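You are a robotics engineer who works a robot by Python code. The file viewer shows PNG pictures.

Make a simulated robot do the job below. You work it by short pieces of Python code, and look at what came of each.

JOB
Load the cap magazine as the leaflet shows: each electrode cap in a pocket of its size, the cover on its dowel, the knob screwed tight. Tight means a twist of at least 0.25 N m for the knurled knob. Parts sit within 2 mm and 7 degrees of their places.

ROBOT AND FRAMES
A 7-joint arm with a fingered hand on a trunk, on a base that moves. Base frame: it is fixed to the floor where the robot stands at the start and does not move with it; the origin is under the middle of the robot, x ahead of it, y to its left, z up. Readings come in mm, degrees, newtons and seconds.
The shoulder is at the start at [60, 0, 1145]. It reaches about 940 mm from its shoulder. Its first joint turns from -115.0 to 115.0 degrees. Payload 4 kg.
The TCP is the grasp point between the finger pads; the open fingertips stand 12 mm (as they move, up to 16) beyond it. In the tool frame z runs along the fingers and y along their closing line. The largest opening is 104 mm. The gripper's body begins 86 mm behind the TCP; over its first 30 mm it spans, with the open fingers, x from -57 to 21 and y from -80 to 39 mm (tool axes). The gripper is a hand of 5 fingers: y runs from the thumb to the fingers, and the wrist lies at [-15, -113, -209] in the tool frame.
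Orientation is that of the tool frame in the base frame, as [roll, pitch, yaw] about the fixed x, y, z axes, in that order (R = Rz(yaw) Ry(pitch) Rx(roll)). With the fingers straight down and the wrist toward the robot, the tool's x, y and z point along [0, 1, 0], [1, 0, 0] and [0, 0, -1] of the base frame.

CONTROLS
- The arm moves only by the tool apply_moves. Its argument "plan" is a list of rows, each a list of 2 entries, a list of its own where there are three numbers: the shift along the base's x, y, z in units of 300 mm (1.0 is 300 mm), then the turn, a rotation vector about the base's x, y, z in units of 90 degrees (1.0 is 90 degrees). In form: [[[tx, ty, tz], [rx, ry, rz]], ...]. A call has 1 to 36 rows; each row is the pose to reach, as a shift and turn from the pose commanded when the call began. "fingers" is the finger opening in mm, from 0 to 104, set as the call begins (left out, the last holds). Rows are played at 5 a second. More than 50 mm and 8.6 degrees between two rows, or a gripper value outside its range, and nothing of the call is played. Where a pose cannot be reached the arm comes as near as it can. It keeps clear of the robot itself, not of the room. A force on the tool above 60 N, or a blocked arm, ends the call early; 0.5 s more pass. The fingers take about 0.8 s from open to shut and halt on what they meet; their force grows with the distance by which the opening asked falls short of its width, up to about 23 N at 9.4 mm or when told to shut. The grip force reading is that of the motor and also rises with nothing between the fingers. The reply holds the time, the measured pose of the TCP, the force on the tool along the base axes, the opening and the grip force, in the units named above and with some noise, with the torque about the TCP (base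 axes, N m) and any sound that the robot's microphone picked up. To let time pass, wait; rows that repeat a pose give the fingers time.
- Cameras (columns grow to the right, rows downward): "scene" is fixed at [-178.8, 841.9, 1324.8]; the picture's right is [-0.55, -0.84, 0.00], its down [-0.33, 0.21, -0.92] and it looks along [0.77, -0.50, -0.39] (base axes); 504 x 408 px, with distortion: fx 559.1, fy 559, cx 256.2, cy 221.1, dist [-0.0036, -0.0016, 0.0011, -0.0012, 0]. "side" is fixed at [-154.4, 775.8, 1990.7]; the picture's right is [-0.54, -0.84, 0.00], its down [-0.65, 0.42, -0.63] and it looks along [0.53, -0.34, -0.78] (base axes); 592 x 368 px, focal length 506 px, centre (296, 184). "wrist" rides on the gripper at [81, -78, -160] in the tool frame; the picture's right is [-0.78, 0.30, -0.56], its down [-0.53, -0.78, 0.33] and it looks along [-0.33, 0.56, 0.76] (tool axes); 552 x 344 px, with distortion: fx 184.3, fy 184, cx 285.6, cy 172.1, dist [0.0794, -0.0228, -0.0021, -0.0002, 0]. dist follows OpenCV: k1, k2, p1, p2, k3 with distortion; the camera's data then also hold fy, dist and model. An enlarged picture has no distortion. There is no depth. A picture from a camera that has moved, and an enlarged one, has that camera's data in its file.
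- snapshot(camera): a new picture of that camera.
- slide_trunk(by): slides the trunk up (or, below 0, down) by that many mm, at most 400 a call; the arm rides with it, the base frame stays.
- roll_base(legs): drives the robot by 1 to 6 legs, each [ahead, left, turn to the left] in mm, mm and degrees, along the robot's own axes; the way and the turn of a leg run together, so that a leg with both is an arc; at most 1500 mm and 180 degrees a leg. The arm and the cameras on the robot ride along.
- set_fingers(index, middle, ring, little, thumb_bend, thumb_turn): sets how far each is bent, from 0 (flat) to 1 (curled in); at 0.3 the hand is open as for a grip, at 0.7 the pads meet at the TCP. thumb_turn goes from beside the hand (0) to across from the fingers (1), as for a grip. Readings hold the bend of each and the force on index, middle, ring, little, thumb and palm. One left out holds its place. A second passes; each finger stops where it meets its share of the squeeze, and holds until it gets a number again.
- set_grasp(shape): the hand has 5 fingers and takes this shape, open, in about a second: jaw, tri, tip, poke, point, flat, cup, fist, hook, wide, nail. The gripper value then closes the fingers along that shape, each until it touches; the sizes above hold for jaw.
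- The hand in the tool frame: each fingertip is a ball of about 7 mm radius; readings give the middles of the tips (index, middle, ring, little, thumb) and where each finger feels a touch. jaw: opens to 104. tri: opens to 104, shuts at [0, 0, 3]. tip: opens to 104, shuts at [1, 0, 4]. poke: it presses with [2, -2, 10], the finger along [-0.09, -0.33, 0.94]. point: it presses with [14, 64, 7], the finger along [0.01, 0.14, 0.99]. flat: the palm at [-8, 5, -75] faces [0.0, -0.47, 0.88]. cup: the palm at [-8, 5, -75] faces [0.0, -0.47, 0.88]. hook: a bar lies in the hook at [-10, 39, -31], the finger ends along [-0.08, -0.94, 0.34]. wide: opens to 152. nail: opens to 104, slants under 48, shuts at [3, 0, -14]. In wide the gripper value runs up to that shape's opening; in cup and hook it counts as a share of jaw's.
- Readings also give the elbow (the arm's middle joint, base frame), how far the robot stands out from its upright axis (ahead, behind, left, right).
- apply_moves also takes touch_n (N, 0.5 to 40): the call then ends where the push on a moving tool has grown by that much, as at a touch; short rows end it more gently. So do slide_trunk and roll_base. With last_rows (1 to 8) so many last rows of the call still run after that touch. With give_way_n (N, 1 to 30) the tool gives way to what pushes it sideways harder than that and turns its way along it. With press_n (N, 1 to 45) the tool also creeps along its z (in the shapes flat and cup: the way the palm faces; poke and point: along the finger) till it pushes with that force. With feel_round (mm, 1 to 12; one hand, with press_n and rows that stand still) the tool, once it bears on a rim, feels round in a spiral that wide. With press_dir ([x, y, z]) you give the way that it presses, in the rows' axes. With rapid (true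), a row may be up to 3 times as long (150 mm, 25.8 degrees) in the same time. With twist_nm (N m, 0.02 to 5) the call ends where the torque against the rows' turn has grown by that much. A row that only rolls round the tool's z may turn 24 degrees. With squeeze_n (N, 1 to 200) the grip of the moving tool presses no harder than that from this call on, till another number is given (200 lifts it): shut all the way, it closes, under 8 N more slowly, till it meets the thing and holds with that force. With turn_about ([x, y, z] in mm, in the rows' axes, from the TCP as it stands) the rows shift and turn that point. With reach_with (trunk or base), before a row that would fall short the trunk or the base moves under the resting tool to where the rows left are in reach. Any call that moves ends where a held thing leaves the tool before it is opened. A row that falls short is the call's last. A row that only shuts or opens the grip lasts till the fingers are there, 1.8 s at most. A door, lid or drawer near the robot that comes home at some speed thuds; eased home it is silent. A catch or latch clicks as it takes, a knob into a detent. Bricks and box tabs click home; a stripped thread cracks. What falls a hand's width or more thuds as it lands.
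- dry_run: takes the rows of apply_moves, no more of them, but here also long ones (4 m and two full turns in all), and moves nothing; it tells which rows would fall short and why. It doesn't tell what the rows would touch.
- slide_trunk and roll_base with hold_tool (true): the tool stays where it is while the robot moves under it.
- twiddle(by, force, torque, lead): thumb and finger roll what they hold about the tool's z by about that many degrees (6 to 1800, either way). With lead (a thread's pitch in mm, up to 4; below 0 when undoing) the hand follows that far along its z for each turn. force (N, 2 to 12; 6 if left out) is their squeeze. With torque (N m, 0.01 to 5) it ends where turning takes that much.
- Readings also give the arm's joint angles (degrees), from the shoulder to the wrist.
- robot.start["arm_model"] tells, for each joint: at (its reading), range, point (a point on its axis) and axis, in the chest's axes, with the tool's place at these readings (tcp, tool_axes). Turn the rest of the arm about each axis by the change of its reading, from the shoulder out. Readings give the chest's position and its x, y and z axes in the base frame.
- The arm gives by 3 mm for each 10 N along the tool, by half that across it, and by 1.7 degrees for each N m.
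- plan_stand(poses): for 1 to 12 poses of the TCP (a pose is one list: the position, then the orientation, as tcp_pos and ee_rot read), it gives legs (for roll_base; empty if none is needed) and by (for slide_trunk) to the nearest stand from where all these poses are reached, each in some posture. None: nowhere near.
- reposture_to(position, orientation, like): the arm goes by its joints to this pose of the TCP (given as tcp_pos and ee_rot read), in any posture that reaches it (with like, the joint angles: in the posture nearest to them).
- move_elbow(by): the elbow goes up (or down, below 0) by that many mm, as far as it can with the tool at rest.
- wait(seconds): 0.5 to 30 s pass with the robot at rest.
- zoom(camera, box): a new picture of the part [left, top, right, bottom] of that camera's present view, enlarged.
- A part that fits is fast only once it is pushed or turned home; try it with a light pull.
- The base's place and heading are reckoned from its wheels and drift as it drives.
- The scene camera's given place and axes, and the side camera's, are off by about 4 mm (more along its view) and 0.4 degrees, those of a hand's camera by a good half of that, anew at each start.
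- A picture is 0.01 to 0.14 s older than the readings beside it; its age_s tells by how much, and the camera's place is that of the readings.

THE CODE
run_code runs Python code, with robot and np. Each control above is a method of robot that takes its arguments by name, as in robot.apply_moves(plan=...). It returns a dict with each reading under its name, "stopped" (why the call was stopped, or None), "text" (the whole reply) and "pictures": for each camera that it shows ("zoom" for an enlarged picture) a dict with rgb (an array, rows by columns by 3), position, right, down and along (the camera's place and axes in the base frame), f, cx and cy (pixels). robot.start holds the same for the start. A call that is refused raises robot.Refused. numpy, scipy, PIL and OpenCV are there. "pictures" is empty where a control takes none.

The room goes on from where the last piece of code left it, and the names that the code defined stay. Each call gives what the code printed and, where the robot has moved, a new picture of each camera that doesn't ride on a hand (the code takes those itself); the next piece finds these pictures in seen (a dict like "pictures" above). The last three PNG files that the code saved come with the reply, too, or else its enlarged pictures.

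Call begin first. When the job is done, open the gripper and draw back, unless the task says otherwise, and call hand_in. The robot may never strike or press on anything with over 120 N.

Request:
begin()

```text
The code runs in /workdir/runs/start0.
time_s: 0.0
tcp_pos: [503.9, -49.2, 1173.1]
ee_rot: [180.0, 0.1, 89.9]
contact_force: [0.0, 0.1, -0.6]
torque: [-0.03, 0.0, -0.01]
grip_width: 103.5
gripper_force: 0.0
shape: jaw
bend: [0.3, 0.3, 0.3, 0.3, 0.3, 0.97]
finger forces: [0.0, 0.0, 0.0, 0.0, 0.0, 0.1]
fingertips: [[6.1, 57.6, 2.7], [-11.0, 58.9, 3.2], [-28.1, 58.8, 0.3], [-43.0, 57.1, -19.5], [0.3, -59.2, 1.8]]
joint angles: [20.3, 0.7, 9.4, 108.1, 11.3, 35.2, -18.1]
elbow: [66.1, 0.4, 1494.0]
trunk travel left (down, up): [-725.0, 265.0]
robot x, y, heading: [-1.4, -2.8, -0.2]
stands out: [580.0, 276.0, 276.0, 276.0]
chest position: [-0.2, 1.3, 1145.1]
chest axes: [[1.0, 0.0, -0.0008], [0.0, 1.0, -0.0005], [0.0008, 0.0005, 1.0]]
at 0 s; pictures: scene, side
```

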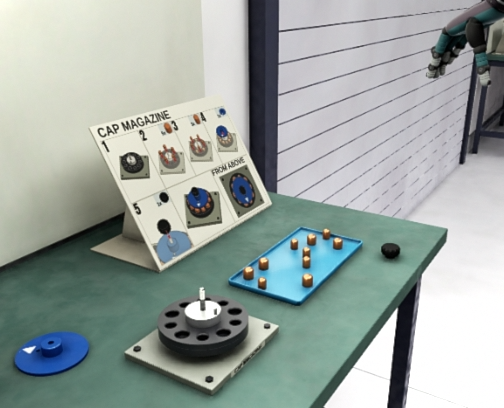

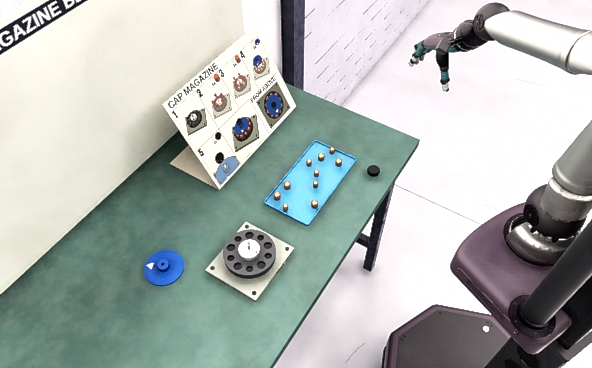

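```python
from PIL import Image
import cv2, json
print(robot.start.keys())
print(robot.start['arm_model'])
def save(p, name, scale=1):
    im = Image.fromarray(np.asarray(p['rgb']).astype(np.uint8))
    if scale!=1: im = im.resize((int(im.width*scale), int(im.height*scale)), Image.LANCZOS)
    im.save(name)
z = robot.zoom(camera='scene', box=[85,90,275,275])
p = z['pictures']['zoom']; print({k:(v if k!='rgb' else v.shape) for k,v in p.items()})
save(p,'a.png')
z = robot.zoom(camera='scene', box=[90,100,180,190]); save(z['pictures']['zoom'],'b.png')
z = robot.zoom(camera='scene', box=[160,95,250,185]); save(z['pictures']['zoom'],'c.png')
```

```text
dict_keys(['stopped', 'text', 'time_s', 'tcp_pos', 'ee_rot', 'contact_force', 'torque', 'grip_width', 'gripper_force', 'shape', 'bend', 'finger forces', 'fingertips', 'joint angles', 'elbow', 'trunk travel left (down, up)', 'robot x, y, heading', 'stands out', 'chest position', 'chest axes', 'pictures', 'arm_model'])
{'at': [20.33, 0.7, 9.39, 108.1, 11.25, 35.24, -18.07], 'range': [[-112.0, 112.0], [-18.0, 155.0], [-147.0, 147.0], [2.0, 152.0], [-164.0, 164.0], [-115.0, 115.0], [-172.0, 172.0]], 'point': [[59.2, -0.5, -99.8], [59.1, -0.6, 0.2], [60.2, -1.1, 105.2], [62.8, -2.2, 350.1], [166.9, -22.3, 314.1], [388.3, -64.9, 237.6], [430.4, -64.8, 181.8]], 'axis': [[0.0008, 0.0005, -1.0], [0.3474, 0.9377, 0.0008], [0.0106, -0.0047, 0.9999], [0.1898, 0.9818, 0.0026], [0.9299, -0.1789, -0.3214], [0.2476, 0.9506, 0.1874], [0.6025, 0.0004, -0.7981]], 'slides': [False, False, False, False, False, False, False], 'tcp': [501.9, -49.8, 28.5], 'tool_axes': [[0.0001, 1.0, 0.0005], [1.0, -0.0001, 0.0009], [0.0009, 0.0005, -1.0]]}
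{'position': array([-178.8,  841.9, 1324.8]), 'right': array([-0.5469, -0.8372,  0.    ]), 'down': array([-0.3251,  0.2124, -0.9215]), 'along': array([ 0.7715, -0.504 , -0.3884]), 'f': 1232.6, 'cx': 419.8, 'cy': 289.4, 'age_s': 0.099, 'rgb': (408, 504, 3)}
at 0 s; pictures: a.png, b.png, c.png
```

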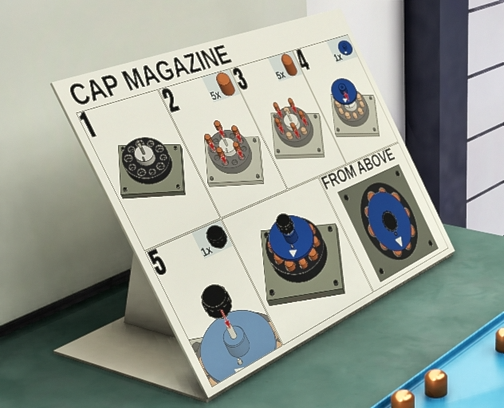

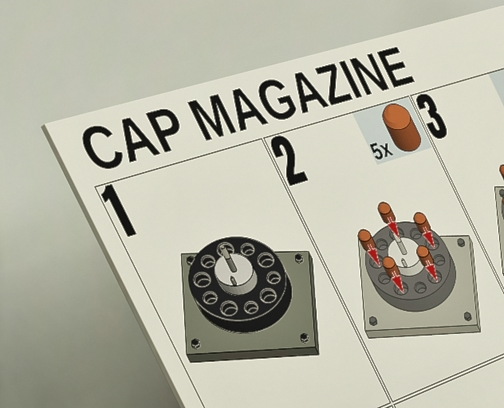

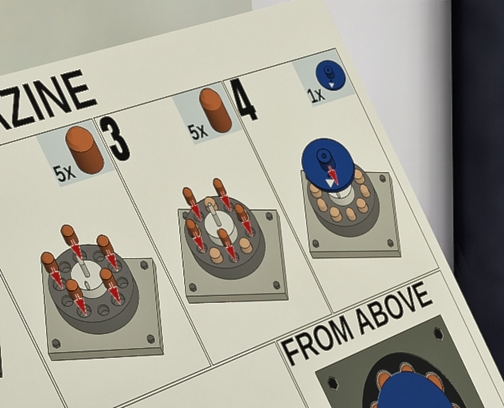

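```python
def Z(cam, box, name=None, scale=1):
    z = robot.zoom(camera=cam, box=list(box)); p=z['pictures']['zoom']
    if name: save(p,name,scale)
    return p
Z('scene',[180,150,275,245],'a.png',2)
Z('scene',[125,185,215,275],'b.png',2)
Z('scene',[120,270,285,400],'c.png',2)
```

```text
at 0 s; pictures: a.png, b.png, c.png
```

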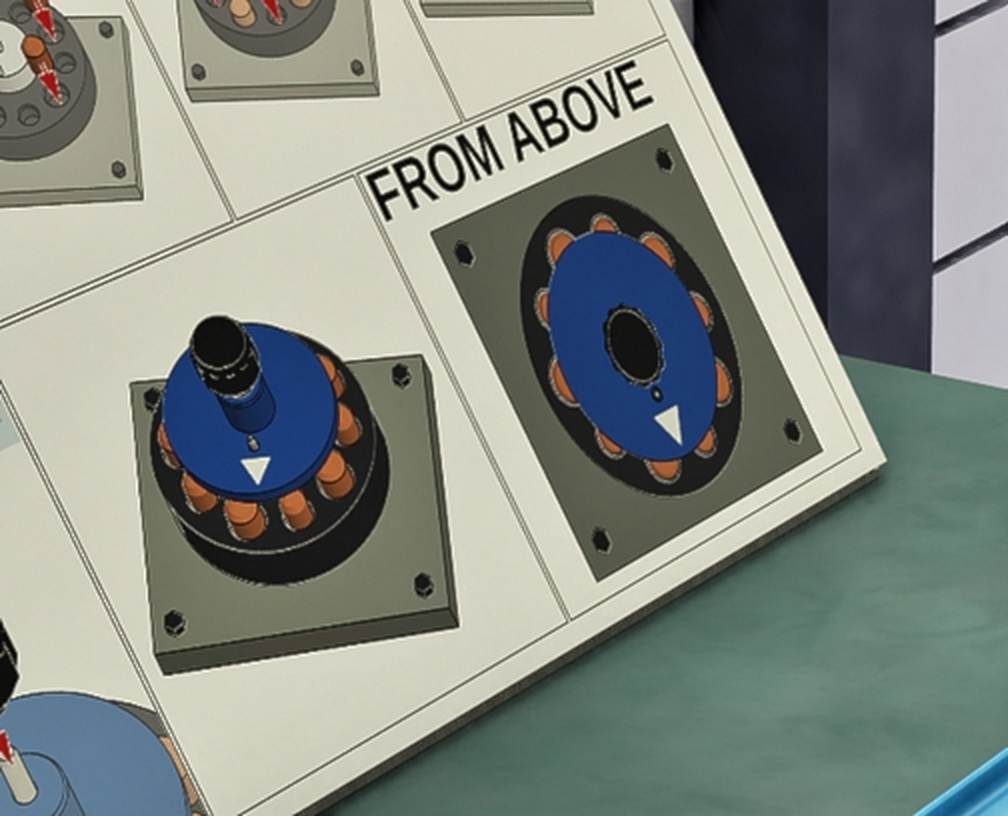

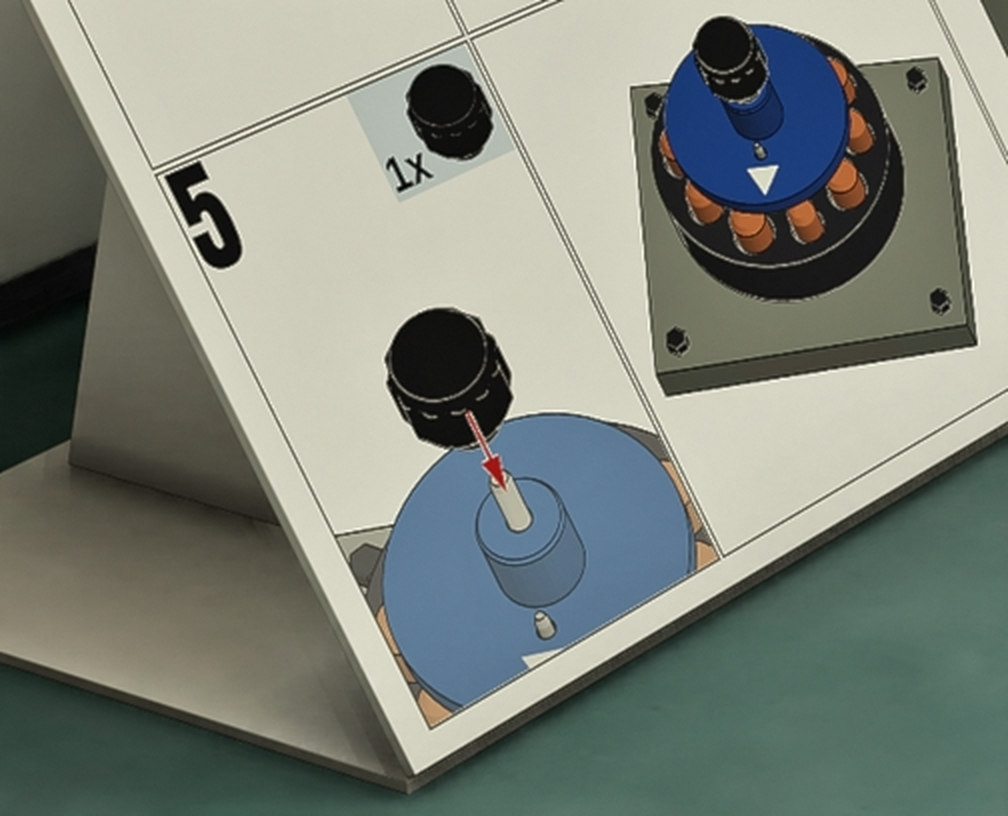

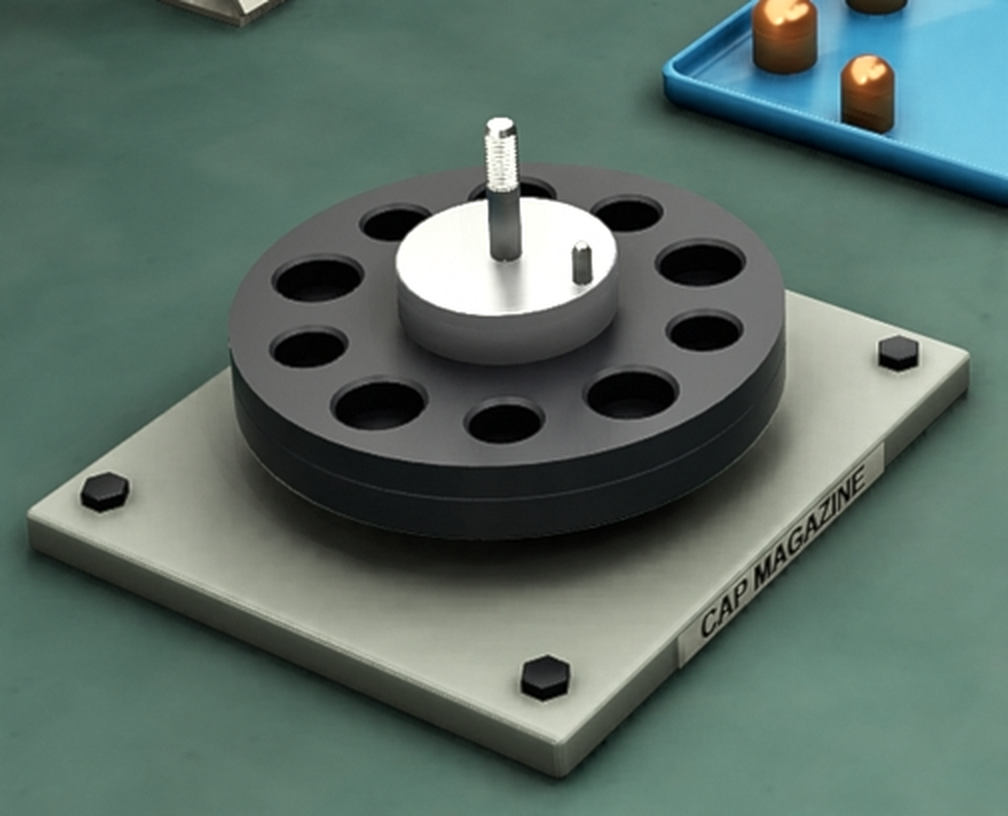

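```python
Z('scene',[220,210,410,320],'a.png',2)
Z('scene',[5,315,100,390],'b.png',2)
Z('side',[200,215,300,305],'c.png',2)
```

```text
at 0 s; pictures: a.png, b.png, c.png
```

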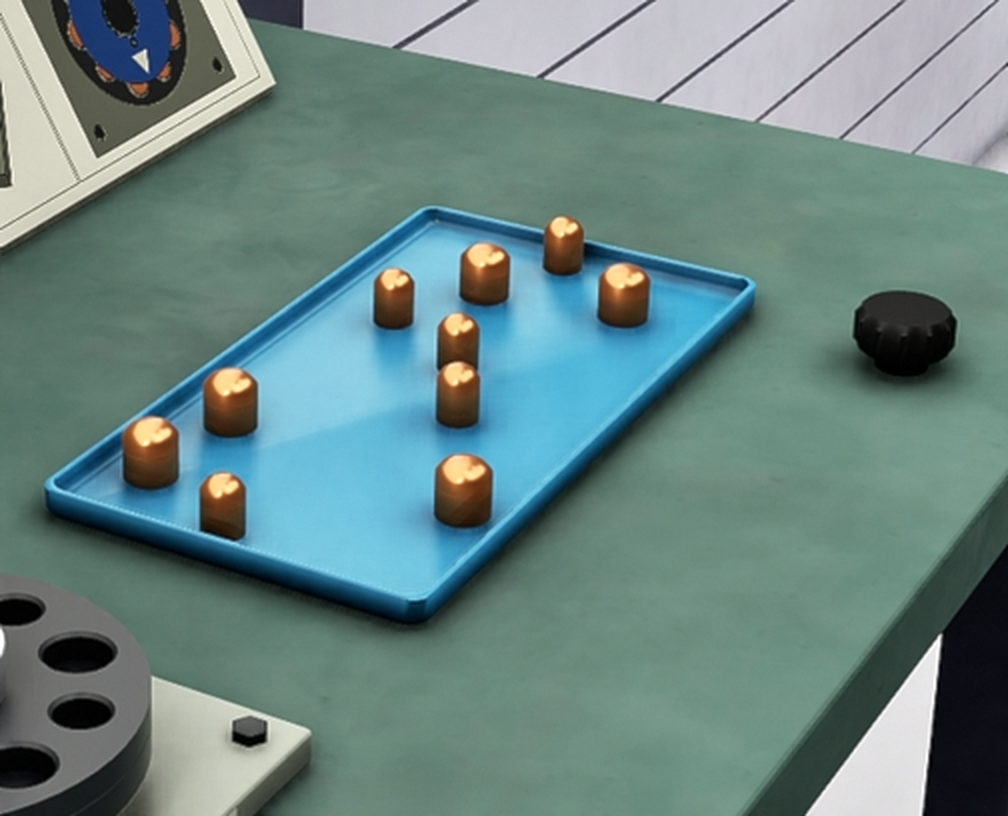

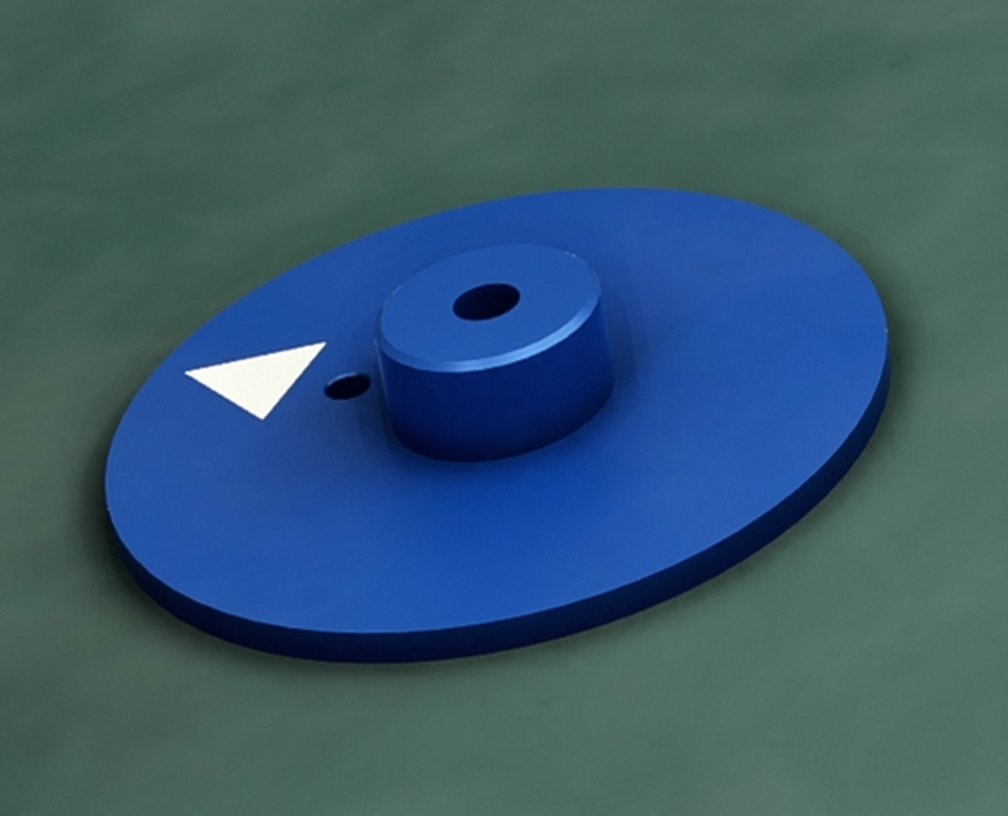

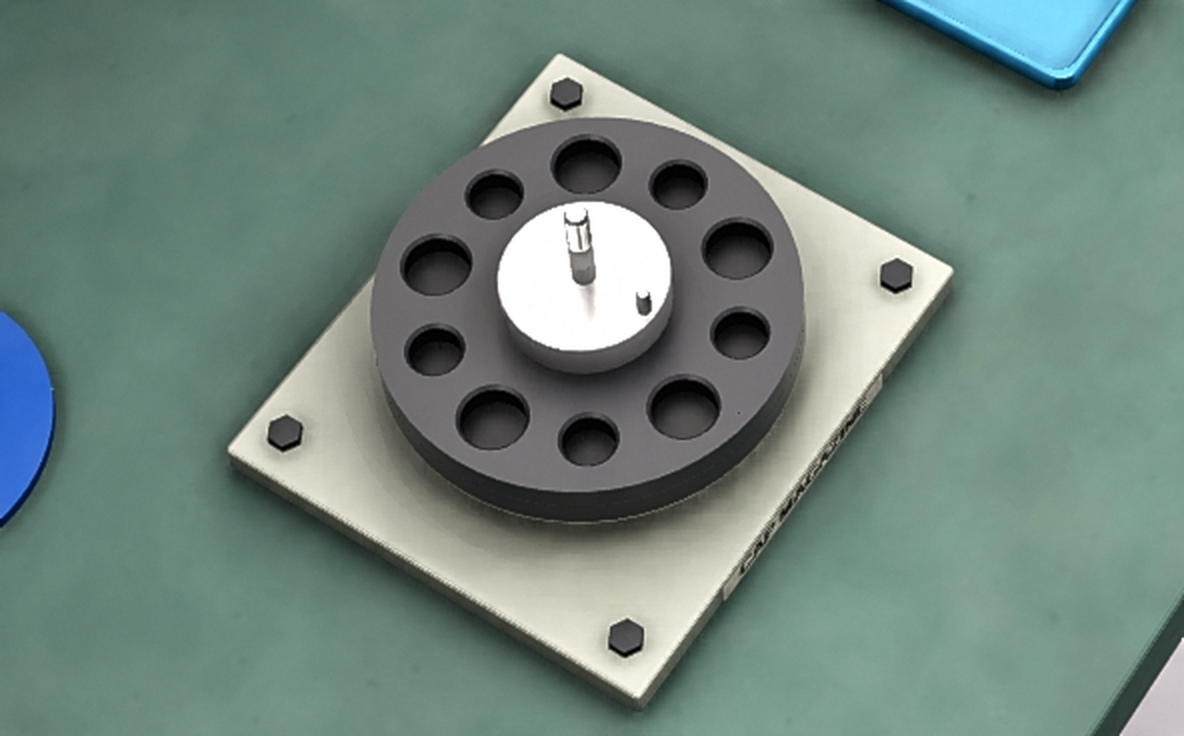

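```python
from scipy.spatial.transform import Rotation as Rot
from scipy.optimize import least_squares
np.set_printoptions(precision=2, suppress=True, linewidth=160)
def camR(p): return np.array([p['right'],p['down'],p['along']],float)
def ray(p,u,v):
    if p.get('dist') is not None and np.any(p['dist']):
        K=np.array([[p['f'],0,p['cx']],[0,p.get('fy',p['f']),p['cy']],[0,0,1.]])
        xy=cv2.undistortPoints(np.array([[[u,v]]],float),K,np.array(p['dist'],float))[0,0]
    else: xy=[(u-p['cx'])/p['f'],(v-p['cy'])/p.get('fy',p['f'])]
    d=camR(p).T@np.array([xy[0],xy[1],1.]); return np.array(p['position'],float), d/np.linalg.norm(d)
def proj(p,X):
    X=np.atleast_2d(X).astype(float); c=(X-p['position'])@camR(p).T
    x=c[:,0]/c[:,2]; y=c[:,1]/c[:,2]
    if p.get('dist') is not None and np.any(p['dist']):
        k1,k2,p1,p2,k3=p['dist']; r2=x*x+y*y; k=1+k1*r2+k2*r2**2+k3*r2**3
        x,y=x*k+2*p1*x*y+p2*(r2+2*x*x), y*k+p1*(r2+2*y*y)+2*p2*x*y
    return np.c_[p['f']*x+p['cx'],p.get('fy',p['f'])*y+p['cy']]
def onz(p,u,v,z):
    o,d=ray(p,u,v); return o+d*(z-o[2])/d[2]
def tri(rays):
    A=np.zeros((3,3));b=np.zeros(3)
    for o,d in rays:
        M=np.eye(3)-np.outer(d,d);A+=M;b+=M@o
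    X=np.linalg.solve(A,b); return X,[np.linalg.norm(np.cross(X-o,d)) for o,d in rays]
ps=Z('scene',[120,270,285,400]); pd=Z('side',[200,215,300,305])
for k in (ps,pd): print({a:b for a,b in k.items() if a!='rgb'})
pairs={'boltL':((104,487),(284,430)),'boltF':((545,672),(626,635)),'boltR':((898,348),(896,272)),'stud':((500,124),(576,214)),'dowel':((582,244),(643,293)),
'hubc':((506,256),(584,276)),'p_small_front':((505,420),(589,438)),'pL1':((380,402),(492,416)),'pL2':((631,393),(683,406)),'pL3':((700,262),(737,248)),'pL4':((317,277),(436,264))}
for k,(a,b) in pairs.items():
    print(k,*tri([ray(ps,a[0]/2,a[1]/2),ray(pd,b[0]/2,b[1]/2)]))
pt=Z('side',[255,130,395,235],'a.png',2)
pc=Z('side',[135,240,195,295],'b.png',2)
w=robot.snapshot(camera='wrist'); print(w['pictures'].keys()); save(w['pictures']['wrist'],'c.png',2)
print({a:b for a,b in w['pictures']['wrist'].items() if a!='rgb'})
```

```text
{'position': array([-178.8,  841.9, 1324.8]), 'right': array([-0.55, -0.84,  0.  ]), 'down': array([-0.33,  0.21, -0.92]), 'along': array([ 0.77, -0.5 , -0.39]), 'f': 1708.5, 'cx': 415.8, 'cy': -143.8, 'age_s': 0.099}
{'position': array([-154.4,  775.8, 1990.7]), 'right': array([-0.54, -0.84,  0.  ]), 'down': array([-0.65,  0.42, -0.63]), 'along': array([ 0.53, -0.34, -0.78]), 'f': 2067.1, 'cx': 484.1, 'cy': -126.8, 'age_s': 0.043}
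boltL [526.21 600.47 807.28] [np.float64(1.0353243475935567), np.float64(1.0353243475935932)]
boltF [402.67 542.51 806.61] [np.float64(0.20386523793134367), np.float64(0.20386523793128658)]
boltR [465.94 401.01 810.22] [np.float64(1.3763739549615805), np.float64(1.3763739549616725)]
stud [492.57 502.24 897.86] [np.float64(0.1442009340589848), np.float64(0.1442009340588454)]
dowel [471.87 491.72 870.16] [np.float64(0.2327192491598268), np.float64(0.23271924915990994)]
hubc [494.24 501.51 858.33] [np.float64(0.038075708875069336), np.float64(0.03807570887514007)]
p_small_front [450.78 525.68 842.74] [np.float64(0.03932579866107428), np.float64(0.03932579866115347)]
pL1 [474.35 547.58 842.65] [np.float64(0.1233623956967753), np.float64(0.12336239569702112)]
pL2 [444.29 494.66 842.74] [np.float64(0.5829634433976613), np.float64(0.582963443397538)]
pL3 [483.96 450.87 844.66] [np.float64(0.6440399786245974), np.float64(0.6440399786245831)]
pL4 [532.8  536.43 843.77] [np.float64(0.5387623990115489), np.float64(0.5387623990113631)]
dict_keys(['wrist'])
{'position': array([ 425.8,   31.8, 1332.8]), 'right': array([ 0.3 , -0.78,  0.56]), 'down': array([-0.78, -0.54, -0.33]), 'along': array([ 0.56, -0.33, -0.76]), 'f': 184.3, 'cx': 285.6, 'cy': 172.1, 'fy': 184.0, 'dist': array([ 0.08, -0.02, -0.  , -0.  ,  0.  ]), 'model': 'radial', 'age_s': 0.047}
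at 0 s; pictures: a.png, b.png, c.png
```

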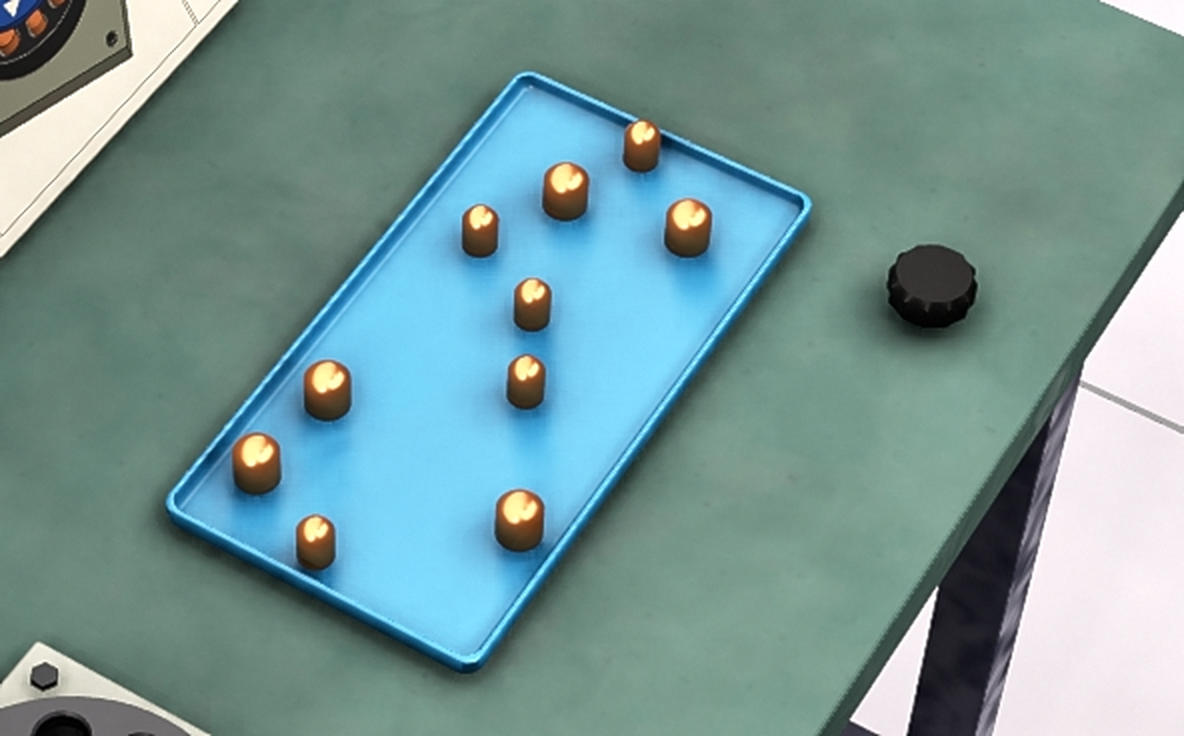

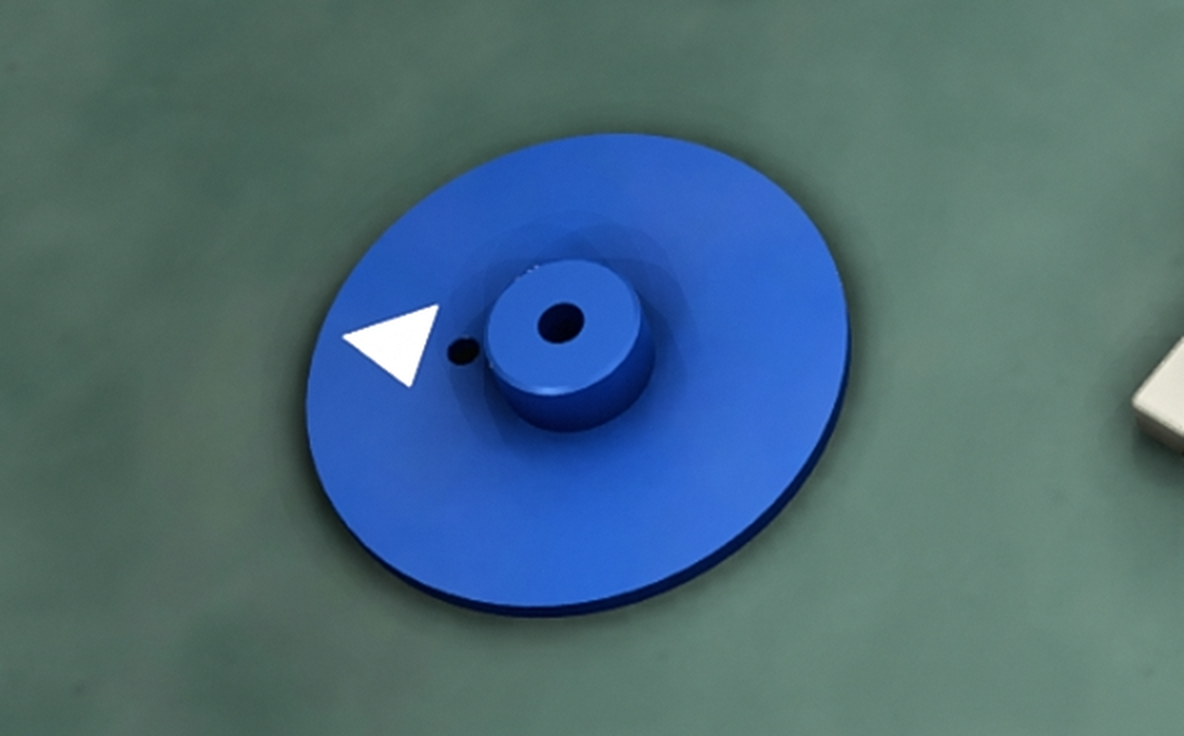

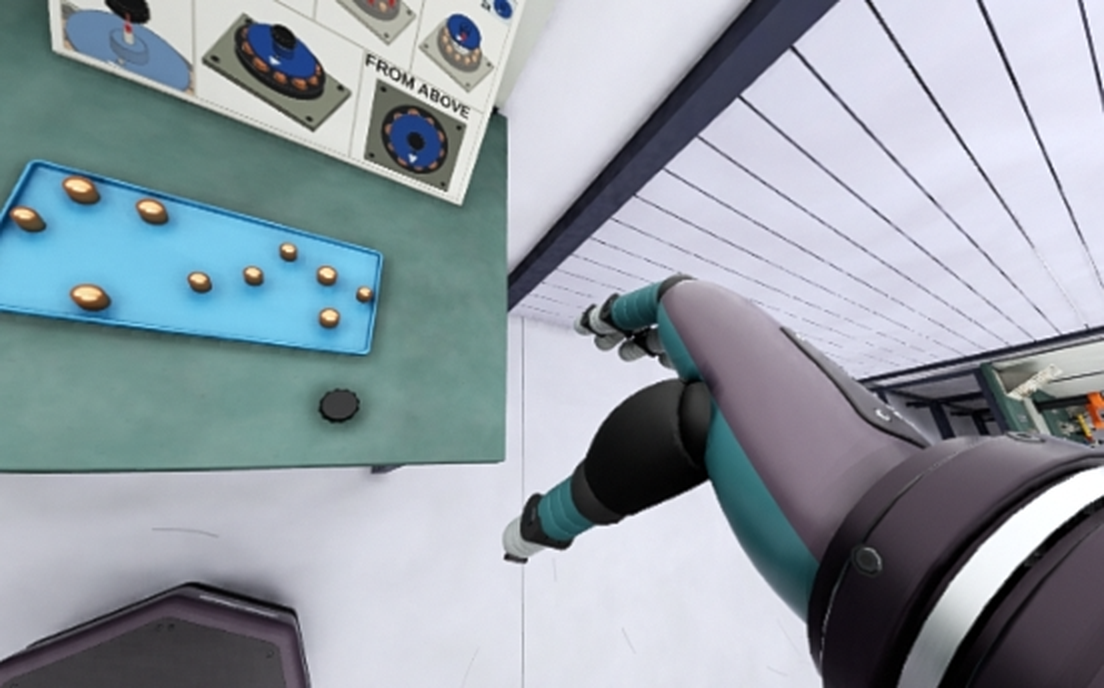

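```python
pts=Z('scene',[220,210,410,320]); pcs=Z('scene',[5,315,100,390])
capsT={'L1':((152,425),(256,443)),'L2':((231,376),(327,370)),'L3':((464,463),(519,500)),'L4':((485,250),(566,172)),'L5':((624,271),(689,208)),
'S1':((223,480),(315,523)),'S2':((458,368),(526,362)),'S3':((458,319),(533,287)),'S4':((394,274),(480,213)),'S5':((564,222),(642,128)),
'knobtop':((905,307),(933,272)),'trayA':((50,487),(172,503)),'trayB':((420,603),(471,660)),'trayC':((750,283),(806,203)),'trayD':((429,209),(526,75))}
C0={}
for k,(a,b) in capsT.items():
    X,e=tri([ray(pts,a[0]/2,a[1]/2),ray(pt,b[0]/2,b[1]/2)]); C0[k]=X; print(k,X,np.array(e))
for k,(a,b) in {'covhole':((486,301),(561,322)),'dow':((347,385),(463,351)),'tip':((185,372),(342,337))}.items():
    X,e=tri([ray(pcs,a[0]/2,a[1]/2),ray(pc,b[0]/2,b[1]/2)]); C0[k]=X; print(k,X,np.array(e))
s0=robot.start['pictures']
for k,(a,b) in {'leafTL':((89,127),(162,101)),'leafTR':((218,96),(251,34)),'leafBL':((161,270),(220,189)),'leafBR':((272,204),(296,106)),'tablecorner':((447,229),(419,140))}.items():
    print(k,*tri([ray(s0['scene'],*a),ray(s0['side'],*b)]))
poses=[[494,502,870,180,0,90],[530,100,810,180,0,90],[560,330,810,180,0,90],[400,70,810,180,0,90],[590,690,820,180,0,90]]
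print(robot.plan_stand(poses=poses)['text'])
```

```text
L1 [635.22 328.95 820.67] [1.3 1.3]
L2 [651.81 283.24 821.11] [1.43 1.43]
L3 [549.6  253.19 821.53] [2.4 2.4]
L4 [687.58 134.32 823.11] [2.23 2.23]
L5 [639.86 101.22 823.75] [2.64 2.64]
S1 [586.7  330.27 820.56] [1.4 1.4]
S2 [607.58 210.5  823.24] [2.13 2.13]
S3 [640.01 185.02 824.01] [1.91 1.91]
S4 [688.11 180.23 823.56] [1.93 1.93]
S5 [689.4   91.36 824.76] [2.59 2.59]
knobtop [549.98  35.82 826.62] [3.4 3.4]
trayA [637.63 370.09 806.16] [0.44 0.44]
trayB [503.29 307.45 805.22] [2.48 2.48]
trayC [621.34  49.19 812.48] [3.01 3.01]
trayD [756.64 109.06 810.27] [1.49 1.49]
covhole [603.5  708.53 814.08] [2.51 2.51]
dow [618.73 726.85 797.42] [2.67 2.67]
tip [634.59 746.09 797.81] [2.79 2.79]
leafTL [ 905.11  522.49 1069.15] [np.float64(2.2682456876241215), np.float64(2.2682456876241712)]
leafTR [1026.56  170.09 1076.62] [np.float64(3.5844614910525956), np.float64(3.584461491052636)]
leafBL [756.59 457.77 800.08] [np.float64(0.4045573728957131), np.float64(0.40455737289588173)]
leafBR [935.81  67.26 801.4 ] [np.float64(2.16490376103234), np.float64(2.1649037610323294)]
tablecorner [ 579.86 -179.84  802.71] [np.float64(4.716614424913546), np.float64(4.716614424913593)]
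legs: [[150.0, 225.0, 0.0]]
by: 0.0
at 0 s; pictures: scene, side, 016_zoom.png, 017_zoom.png
```

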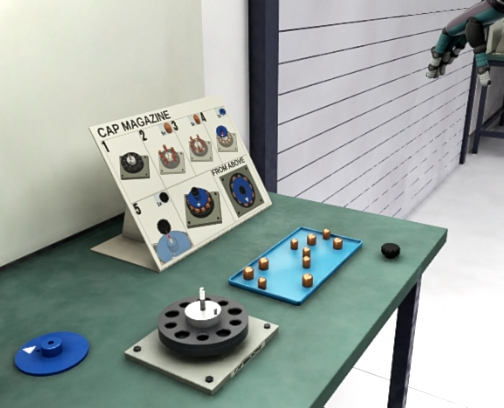

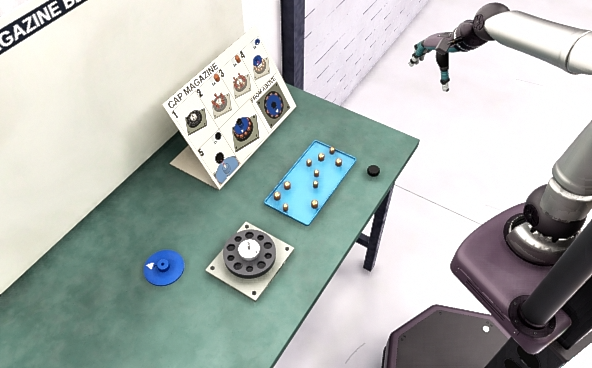

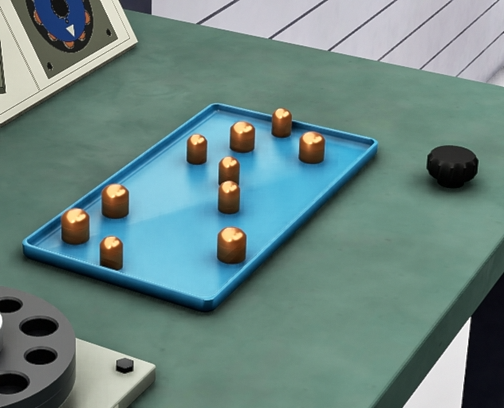

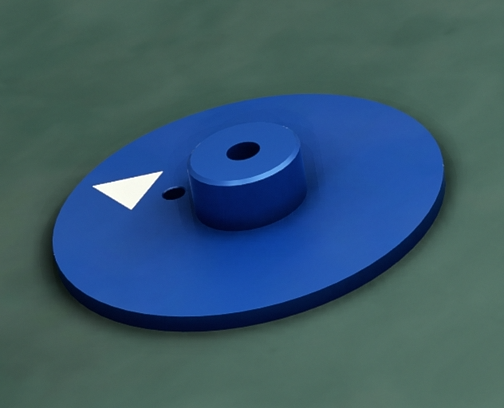

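```python
for uv in [(419,140),(350,243),(272,366)]:
    X=onz(s0['side'],*uv,797); print(X, X[:2]@[0.91,0.415])
for uv in [(447,229),(400,295),(325,406)]:
    X=onz(s0['scene'],*uv,797); print(X, X[:2]@[0.91,0.415])
print(onz(s0['side'],370,268,0))
```

```text
[ 587.37 -181.85  797.  ] 459.04104053359356
[393.54 242.76 797.  ] 458.87004216807935
[220.96 599.86 797.  ] 450.01208027568794
[ 583.99 -193.39  797.  ] 451.17365265879135
[429.17 126.6  797.  ] 443.0846683418138
[275.54 433.02 797.  ] 430.4460010849108
[ 606.   -109.59   -0.  ]
at 0 s; pictures: none, as the robot has not moved
```

```python
r=robot.roll_base(legs=[[0,0,24.5],[100,70,0]])
print(r['text'])
```

```text
time_s: 2.9
tcp_pos: [543.4, 260.9, 1171.9]
ee_rot: [-179.9, 0.1, 113.3]
contact_force: [-0.4, 0.5, 1.0]
torque: [0.01, -0.01, 0.02]
grip_width: 103.7
gripper_force: 0.1
shape: jaw
bend: [0.3, 0.3, 0.3, 0.3, 0.3, 0.97]
finger forces: [0.0, 0.1, 0.1, 0.1, 0.0, 0.1]
fingertips: [[6.1, 57.6, 2.7], [-11.0, 58.9, 3.2], [-28.1, 58.8, 0.3], [-43.0, 57.1, -19.5], [0.3, -59.2, 1.8]]
joint angles: [20.3, 0.7, 9.4, 108.0, 11.2, 35.3, -18.0]
elbow: [121.6, 131.2, 1494.9]
trunk travel left (down, up): [-725.0, 265.0]
robot x, y, heading: [60.3, 104.9, 23.5]
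stands out: [580.0, 276.0, 276.0, 276.0]
chest position: [64.5, 106.4, 1144.9]
chest axes: [[0.9178, 0.3969, -0.001], [-0.3969, 0.9178, -0.0006], [0.0007, 0.001, 1.0]]
at 3 s; pictures: scene, side
```

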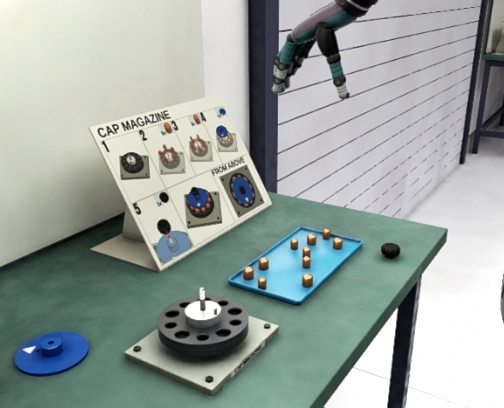

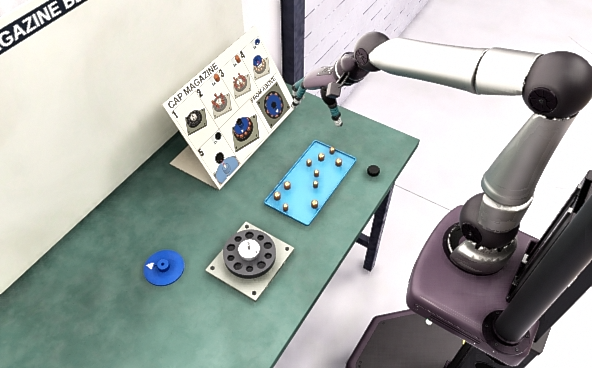

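```python
S={'r':r}
LOG=[]
def upd(r):
    if r.get('tcp_pos') is not None: S['r']=r
    return r
def pos(): return np.array(S['r']['tcp_pos'],float)
def rot(): return Rot.from_euler('xyz',S['r']['ee_rot'],degrees=True)
def down(yaw): return Rot.from_euler('xyz',[180,0,yaw],degrees=True)
def brief(r=None):
    r=r or S['r']
    print('t',r['time_s'],'pos',r['tcp_pos'],'rot',r['ee_rot'],'F',r['contact_force'],'T',r['torque'],'w',r['grip_width'],'gf',r['gripper_force'],'ff',r['finger forces'],'stop',r['stopped'])
def rows_to(P,R=None,step=30,astep=7,hold=0,smooth=True):
    d=np.array(P,float)-pos(); rv=np.zeros(3) if R is None else (R*rot().inv()).as_rotvec(degrees=True)
    n=int(max(1,np.ceil(np.linalg.norm(d)/step),np.ceil(np.linalg.norm(rv)/astep)))
    return [[list(d*(i+1)/n/300),list(rv*(i+1)/n/90)] for i in range(n)]+[[list(d/300),list(rv/90)]]*hold
def goto(P,R=None,step=30,astep=7,hold=0,**kw):
    rows=rows_to(P,R,step,astep,hold)
    while len(rows)>36:
        r=upd(robot.apply_moves(plan=rows[:30],**kw))
        if r['stopped']: print('STOP',r['stopped']); return r
        rows=rows_to(P,R,step,astep,hold)
    r=upd(robot.apply_moves(plan=rows,**kw))
    if r['stopped']: print('STOP',r['stopped'])
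    return r
def rel(d,rv=(0,0,0),step=30,astep=7,hold=0,**kw):
    d=np.array(d,float); rv=np.array(rv,float)
    n=int(max(1,np.ceil(np.linalg.norm(d)/step),np.ceil(np.linalg.norm(rv)/astep)))
    rows=[[list(d*(i+1)/n/300),list(rv*(i+1)/n/90)] for i in range(n)]+[[list(d/300),list(rv/90)]]*hold
    r=upd(robot.apply_moves(plan=rows,**kw))
    if r['stopped']: print('STOP',r['stopped'])
    return r
def dry(P,R):
    return robot.dry_run(plan=rows_to(P,R,60,12))['text']
r=upd(robot.set_grasp(shape='tip')); print(r['text'])
for P,yaw in [([494,502,860],113),([494,502,860],60),([494,502,860],30),([494,502,860],170),([494,502,860],200),([603,708,810],113),([603,708,810],60),([603,708,810],30),([603,708,810],190),([689,91,812],113),([550,36,815],113)]:
    print(P,yaw,dry(P,down(yaw)))
```

```text
time_s: 3.8
tcp_pos: [543.3, 260.8, 1172.1]
ee_rot: [-179.9, 0.1, 113.3]
contact_force: [0.0, 0.1, 0.1]
torque: [0.0, -0.04, -0.01]
grip_width: 103.1
gripper_force: 0.0
shape: tip
bend: [0.31, 0.92, 0.93, 0.92, 0.3, 0.97]
finger forces: [0.1, 0.0, 0.1, 0.1, 0.1, 0.0]
fingertips: [[1.1, 58.5, 2.9], [-9.6, -4.0, -46.5], [-25.3, -6.7, -52.6], [-36.5, -8.8, -55.9], [0.3, -59.2, 1.8]]
joint angles: [20.3, 0.7, 9.4, 108.1, 11.2, 35.3, -18.0]
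elbow: [125.9, 128.7, 1494.6]
trunk travel left (down, up): [-725.0, 265.0]
robot x, y, heading: [60.4, 105.2, 23.5]
stands out: [571.0, 276.0, 276.0, 276.0]
chest position: [64.5, 106.5, 1144.9]
chest axes: [[0.9178, 0.397, -0.0008], [-0.397, 0.9178, -0.0005], [0.0005, 0.0008, 1.0]]
[494, 502, 860] 113 every row is in reach
fingertips at the last pose, as now bent (base frame): [[548.0, 524.0, 858.0], [495.0, 491.0, 907.0], [498.0, 475.0, 914.0], [501.0, 463.0, 917.0], [441.0, 478.0, 859.0]]
[494, 502, 860] 60 every row is in reach
fingertips at the last pose, as now bent (base frame): [[546.0, 473.0, 858.0], [487.0, 495.0, 907.0], [477.0, 483.0, 914.0], [469.0, 473.0, 917.0], [444.0, 530.0, 859.0]]
[494, 502, 860] 30 every row is in reach
fingertips at the last pose, as now bent (base frame): [[525.0, 451.0, 858.0], [485.0, 500.0, 907.0], [470.0, 494.0, 914.0], [459.0, 490.0, 917.0], [466.0, 552.0, 859.0]]
[494, 502, 860] 170 every row is in reach
fingertips at the last pose, as now bent (base frame): [[504.0, 558.0, 858.0], [503.0, 495.0, 907.0], [519.0, 490.0, 914.0], [530.0, 486.0, 917.0], [485.0, 443.0, 859.0]]
[494, 502, 860] 200 every row is in reach
fingertips at the last pose, as now bent (base frame): [[474.0, 555.0, 858.0], [505.0, 500.0, 907.0], [521.0, 503.0, 914.0], [533.0, 505.0, 917.0], [515.0, 445.0, 859.0]]
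[603, 708, 810] 113 every row is in reach
fingertips at the last pose, as now bent (base frame): [[657.0, 730.0, 808.0], [604.0, 697.0, 857.0], [607.0, 681.0, 864.0], [610.0, 669.0, 867.0], [550.0, 684.0, 809.0]]
[603, 708, 810] 60 would fall short: row 10 (row 10: joint 4 at its end (1 is at the shoulder); short by 37.0 mm and 4.0 degrees; no clear posture reaches the last pose from here; it does with the base 71.0 mm ahead and 71.0 to the left; it does with the tool turned by [26.0, -15.0, 0.0] degrees about the base axes; with reach_with the robot looks for a place from which the rows are in reach)
fingertips at the last pose, as now bent (base frame): [[655.0, 679.0, 808.0], [596.0, 701.0, 857.0], [586.0, 689.0, 864.0], [578.0, 679.0, 867.0], [553.0, 736.0, 809.0]]
[603, 708, 810] 30 would fall short: row 9, 10 (row 9: joint 4 at its end (1 is at the shoulder); short by 32.0 mm and 4.0 degrees; no clear posture reaches the last pose from here; it does with the base 200.0 mm ahead and 0.0 to the left; with reach_with the robot looks for a place from which the rows are in reach)
fingertips at the last pose, as now bent (base frame): [[634.0, 657.0, 808.0], [594.0, 706.0, 857.0], [579.0, 700.0, 864.0], [568.0, 696.0, 867.0], [575.0, 758.0, 809.0]]
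[603, 708, 810] 190 would fall short: row 10 (row 10: joint 4 at its end (1 is at the shoulder); short by 11.0 mm and 1.0 degrees; the last pose is in reach with the trunk moved by -100.0 mm; with reach_with the robot looks for a place from which the rows are in reach)
fingertips at the last pose, as now bent (base frame): [[593.0, 764.0, 808.0], [614.0, 704.0, 857.0], [630.0, 704.0, 864.0], [642.0, 704.0, 867.0], [614.0, 649.0, 809.0]]
[689, 91, 812] 113 every row is in reach
fingertips at the last pose, as now bent (base frame): [[743.0, 113.0, 810.0], [690.0, 80.0, 859.0], [693.0, 64.0, 866.0], [696.0, 52.0, 869.0], [636.0, 67.0, 811.0]]
[550, 36, 815] 113 every row is in reach
fingertips at the last pose, as now bent (base frame): [[604.0, 58.0, 813.0], [551.0, 25.0, 862.0], [554.0, 9.0, 869.0], [557.0, -3.0, 872.0], [497.0, 12.0, 814.0]]
at 4 s; pictures: scene, side
```

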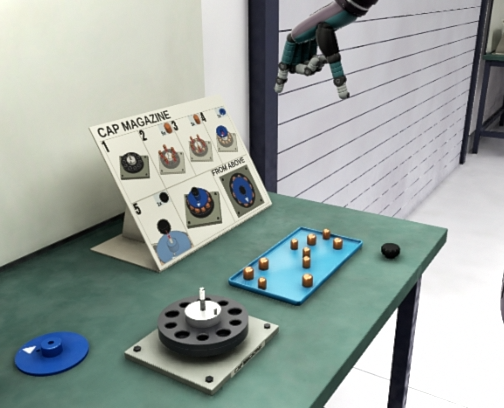

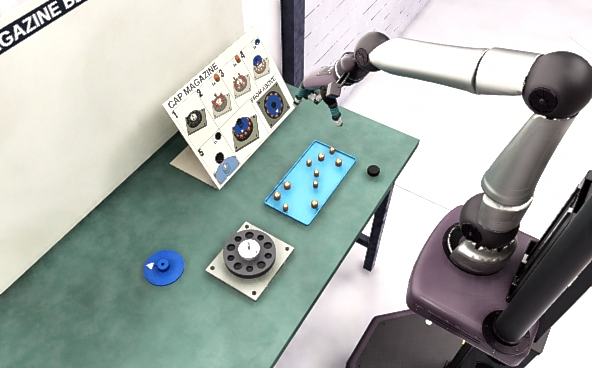

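```python
def W(name=None,scale=2):
    p=robot.snapshot(camera='wrist')['pictures']['wrist']
    if name: save(p,name,scale)
    return p
def Zat(cam,X,half,name=None,scale=2,base=None):
    b=base if base is not None else (s0[cam] if cam!='wrist' else W())
    H,Wd=b['rgb'].shape[:2]
    u,v=proj(b,X)[0]; hw=half; hh=half*H/Wd
    u=np.clip(u,hw,Wd-hw); v=np.clip(v,hh,H-hh)
    return Z(cam,[float(u-hw),float(v-hh),float(u+hw),float(v+hh)],name,scale)
goto([494,450,960],down(113.5),hold=2,fingers=20); brief(); print(S['r']['fingertips'],S['r']['joint angles'])
W('a.png')
Zat('scene',pos()+[0,0,25],60,'b.png')
Zat('wrist',pos(),70,'c.png')
```

```text
t 7.0 pos [494.6, 449.7, 960.6] rot [-179.9, 0.1, 113.3] F [-0.2, -0.4, -0.2] T [0.02, -0.01, 0.0] w 17.0 gf 0.1 ff [0.1, 0.0, 0.0, 0.0, 0.1, 0.0] stop None
[[-0.1, 15.9, 3.7], [-9.2, -4.1, -46.9], [-24.9, -6.6, -55.0], [-36.8, -8.1, -61.8], [0.6, -18.0, 3.8]] [-39.1, 31.1, -23.3, 114.1, -34.9, 2.8, 56.9]
at 7 s; pictures: scene, side, a.png, b.png, c.png
```

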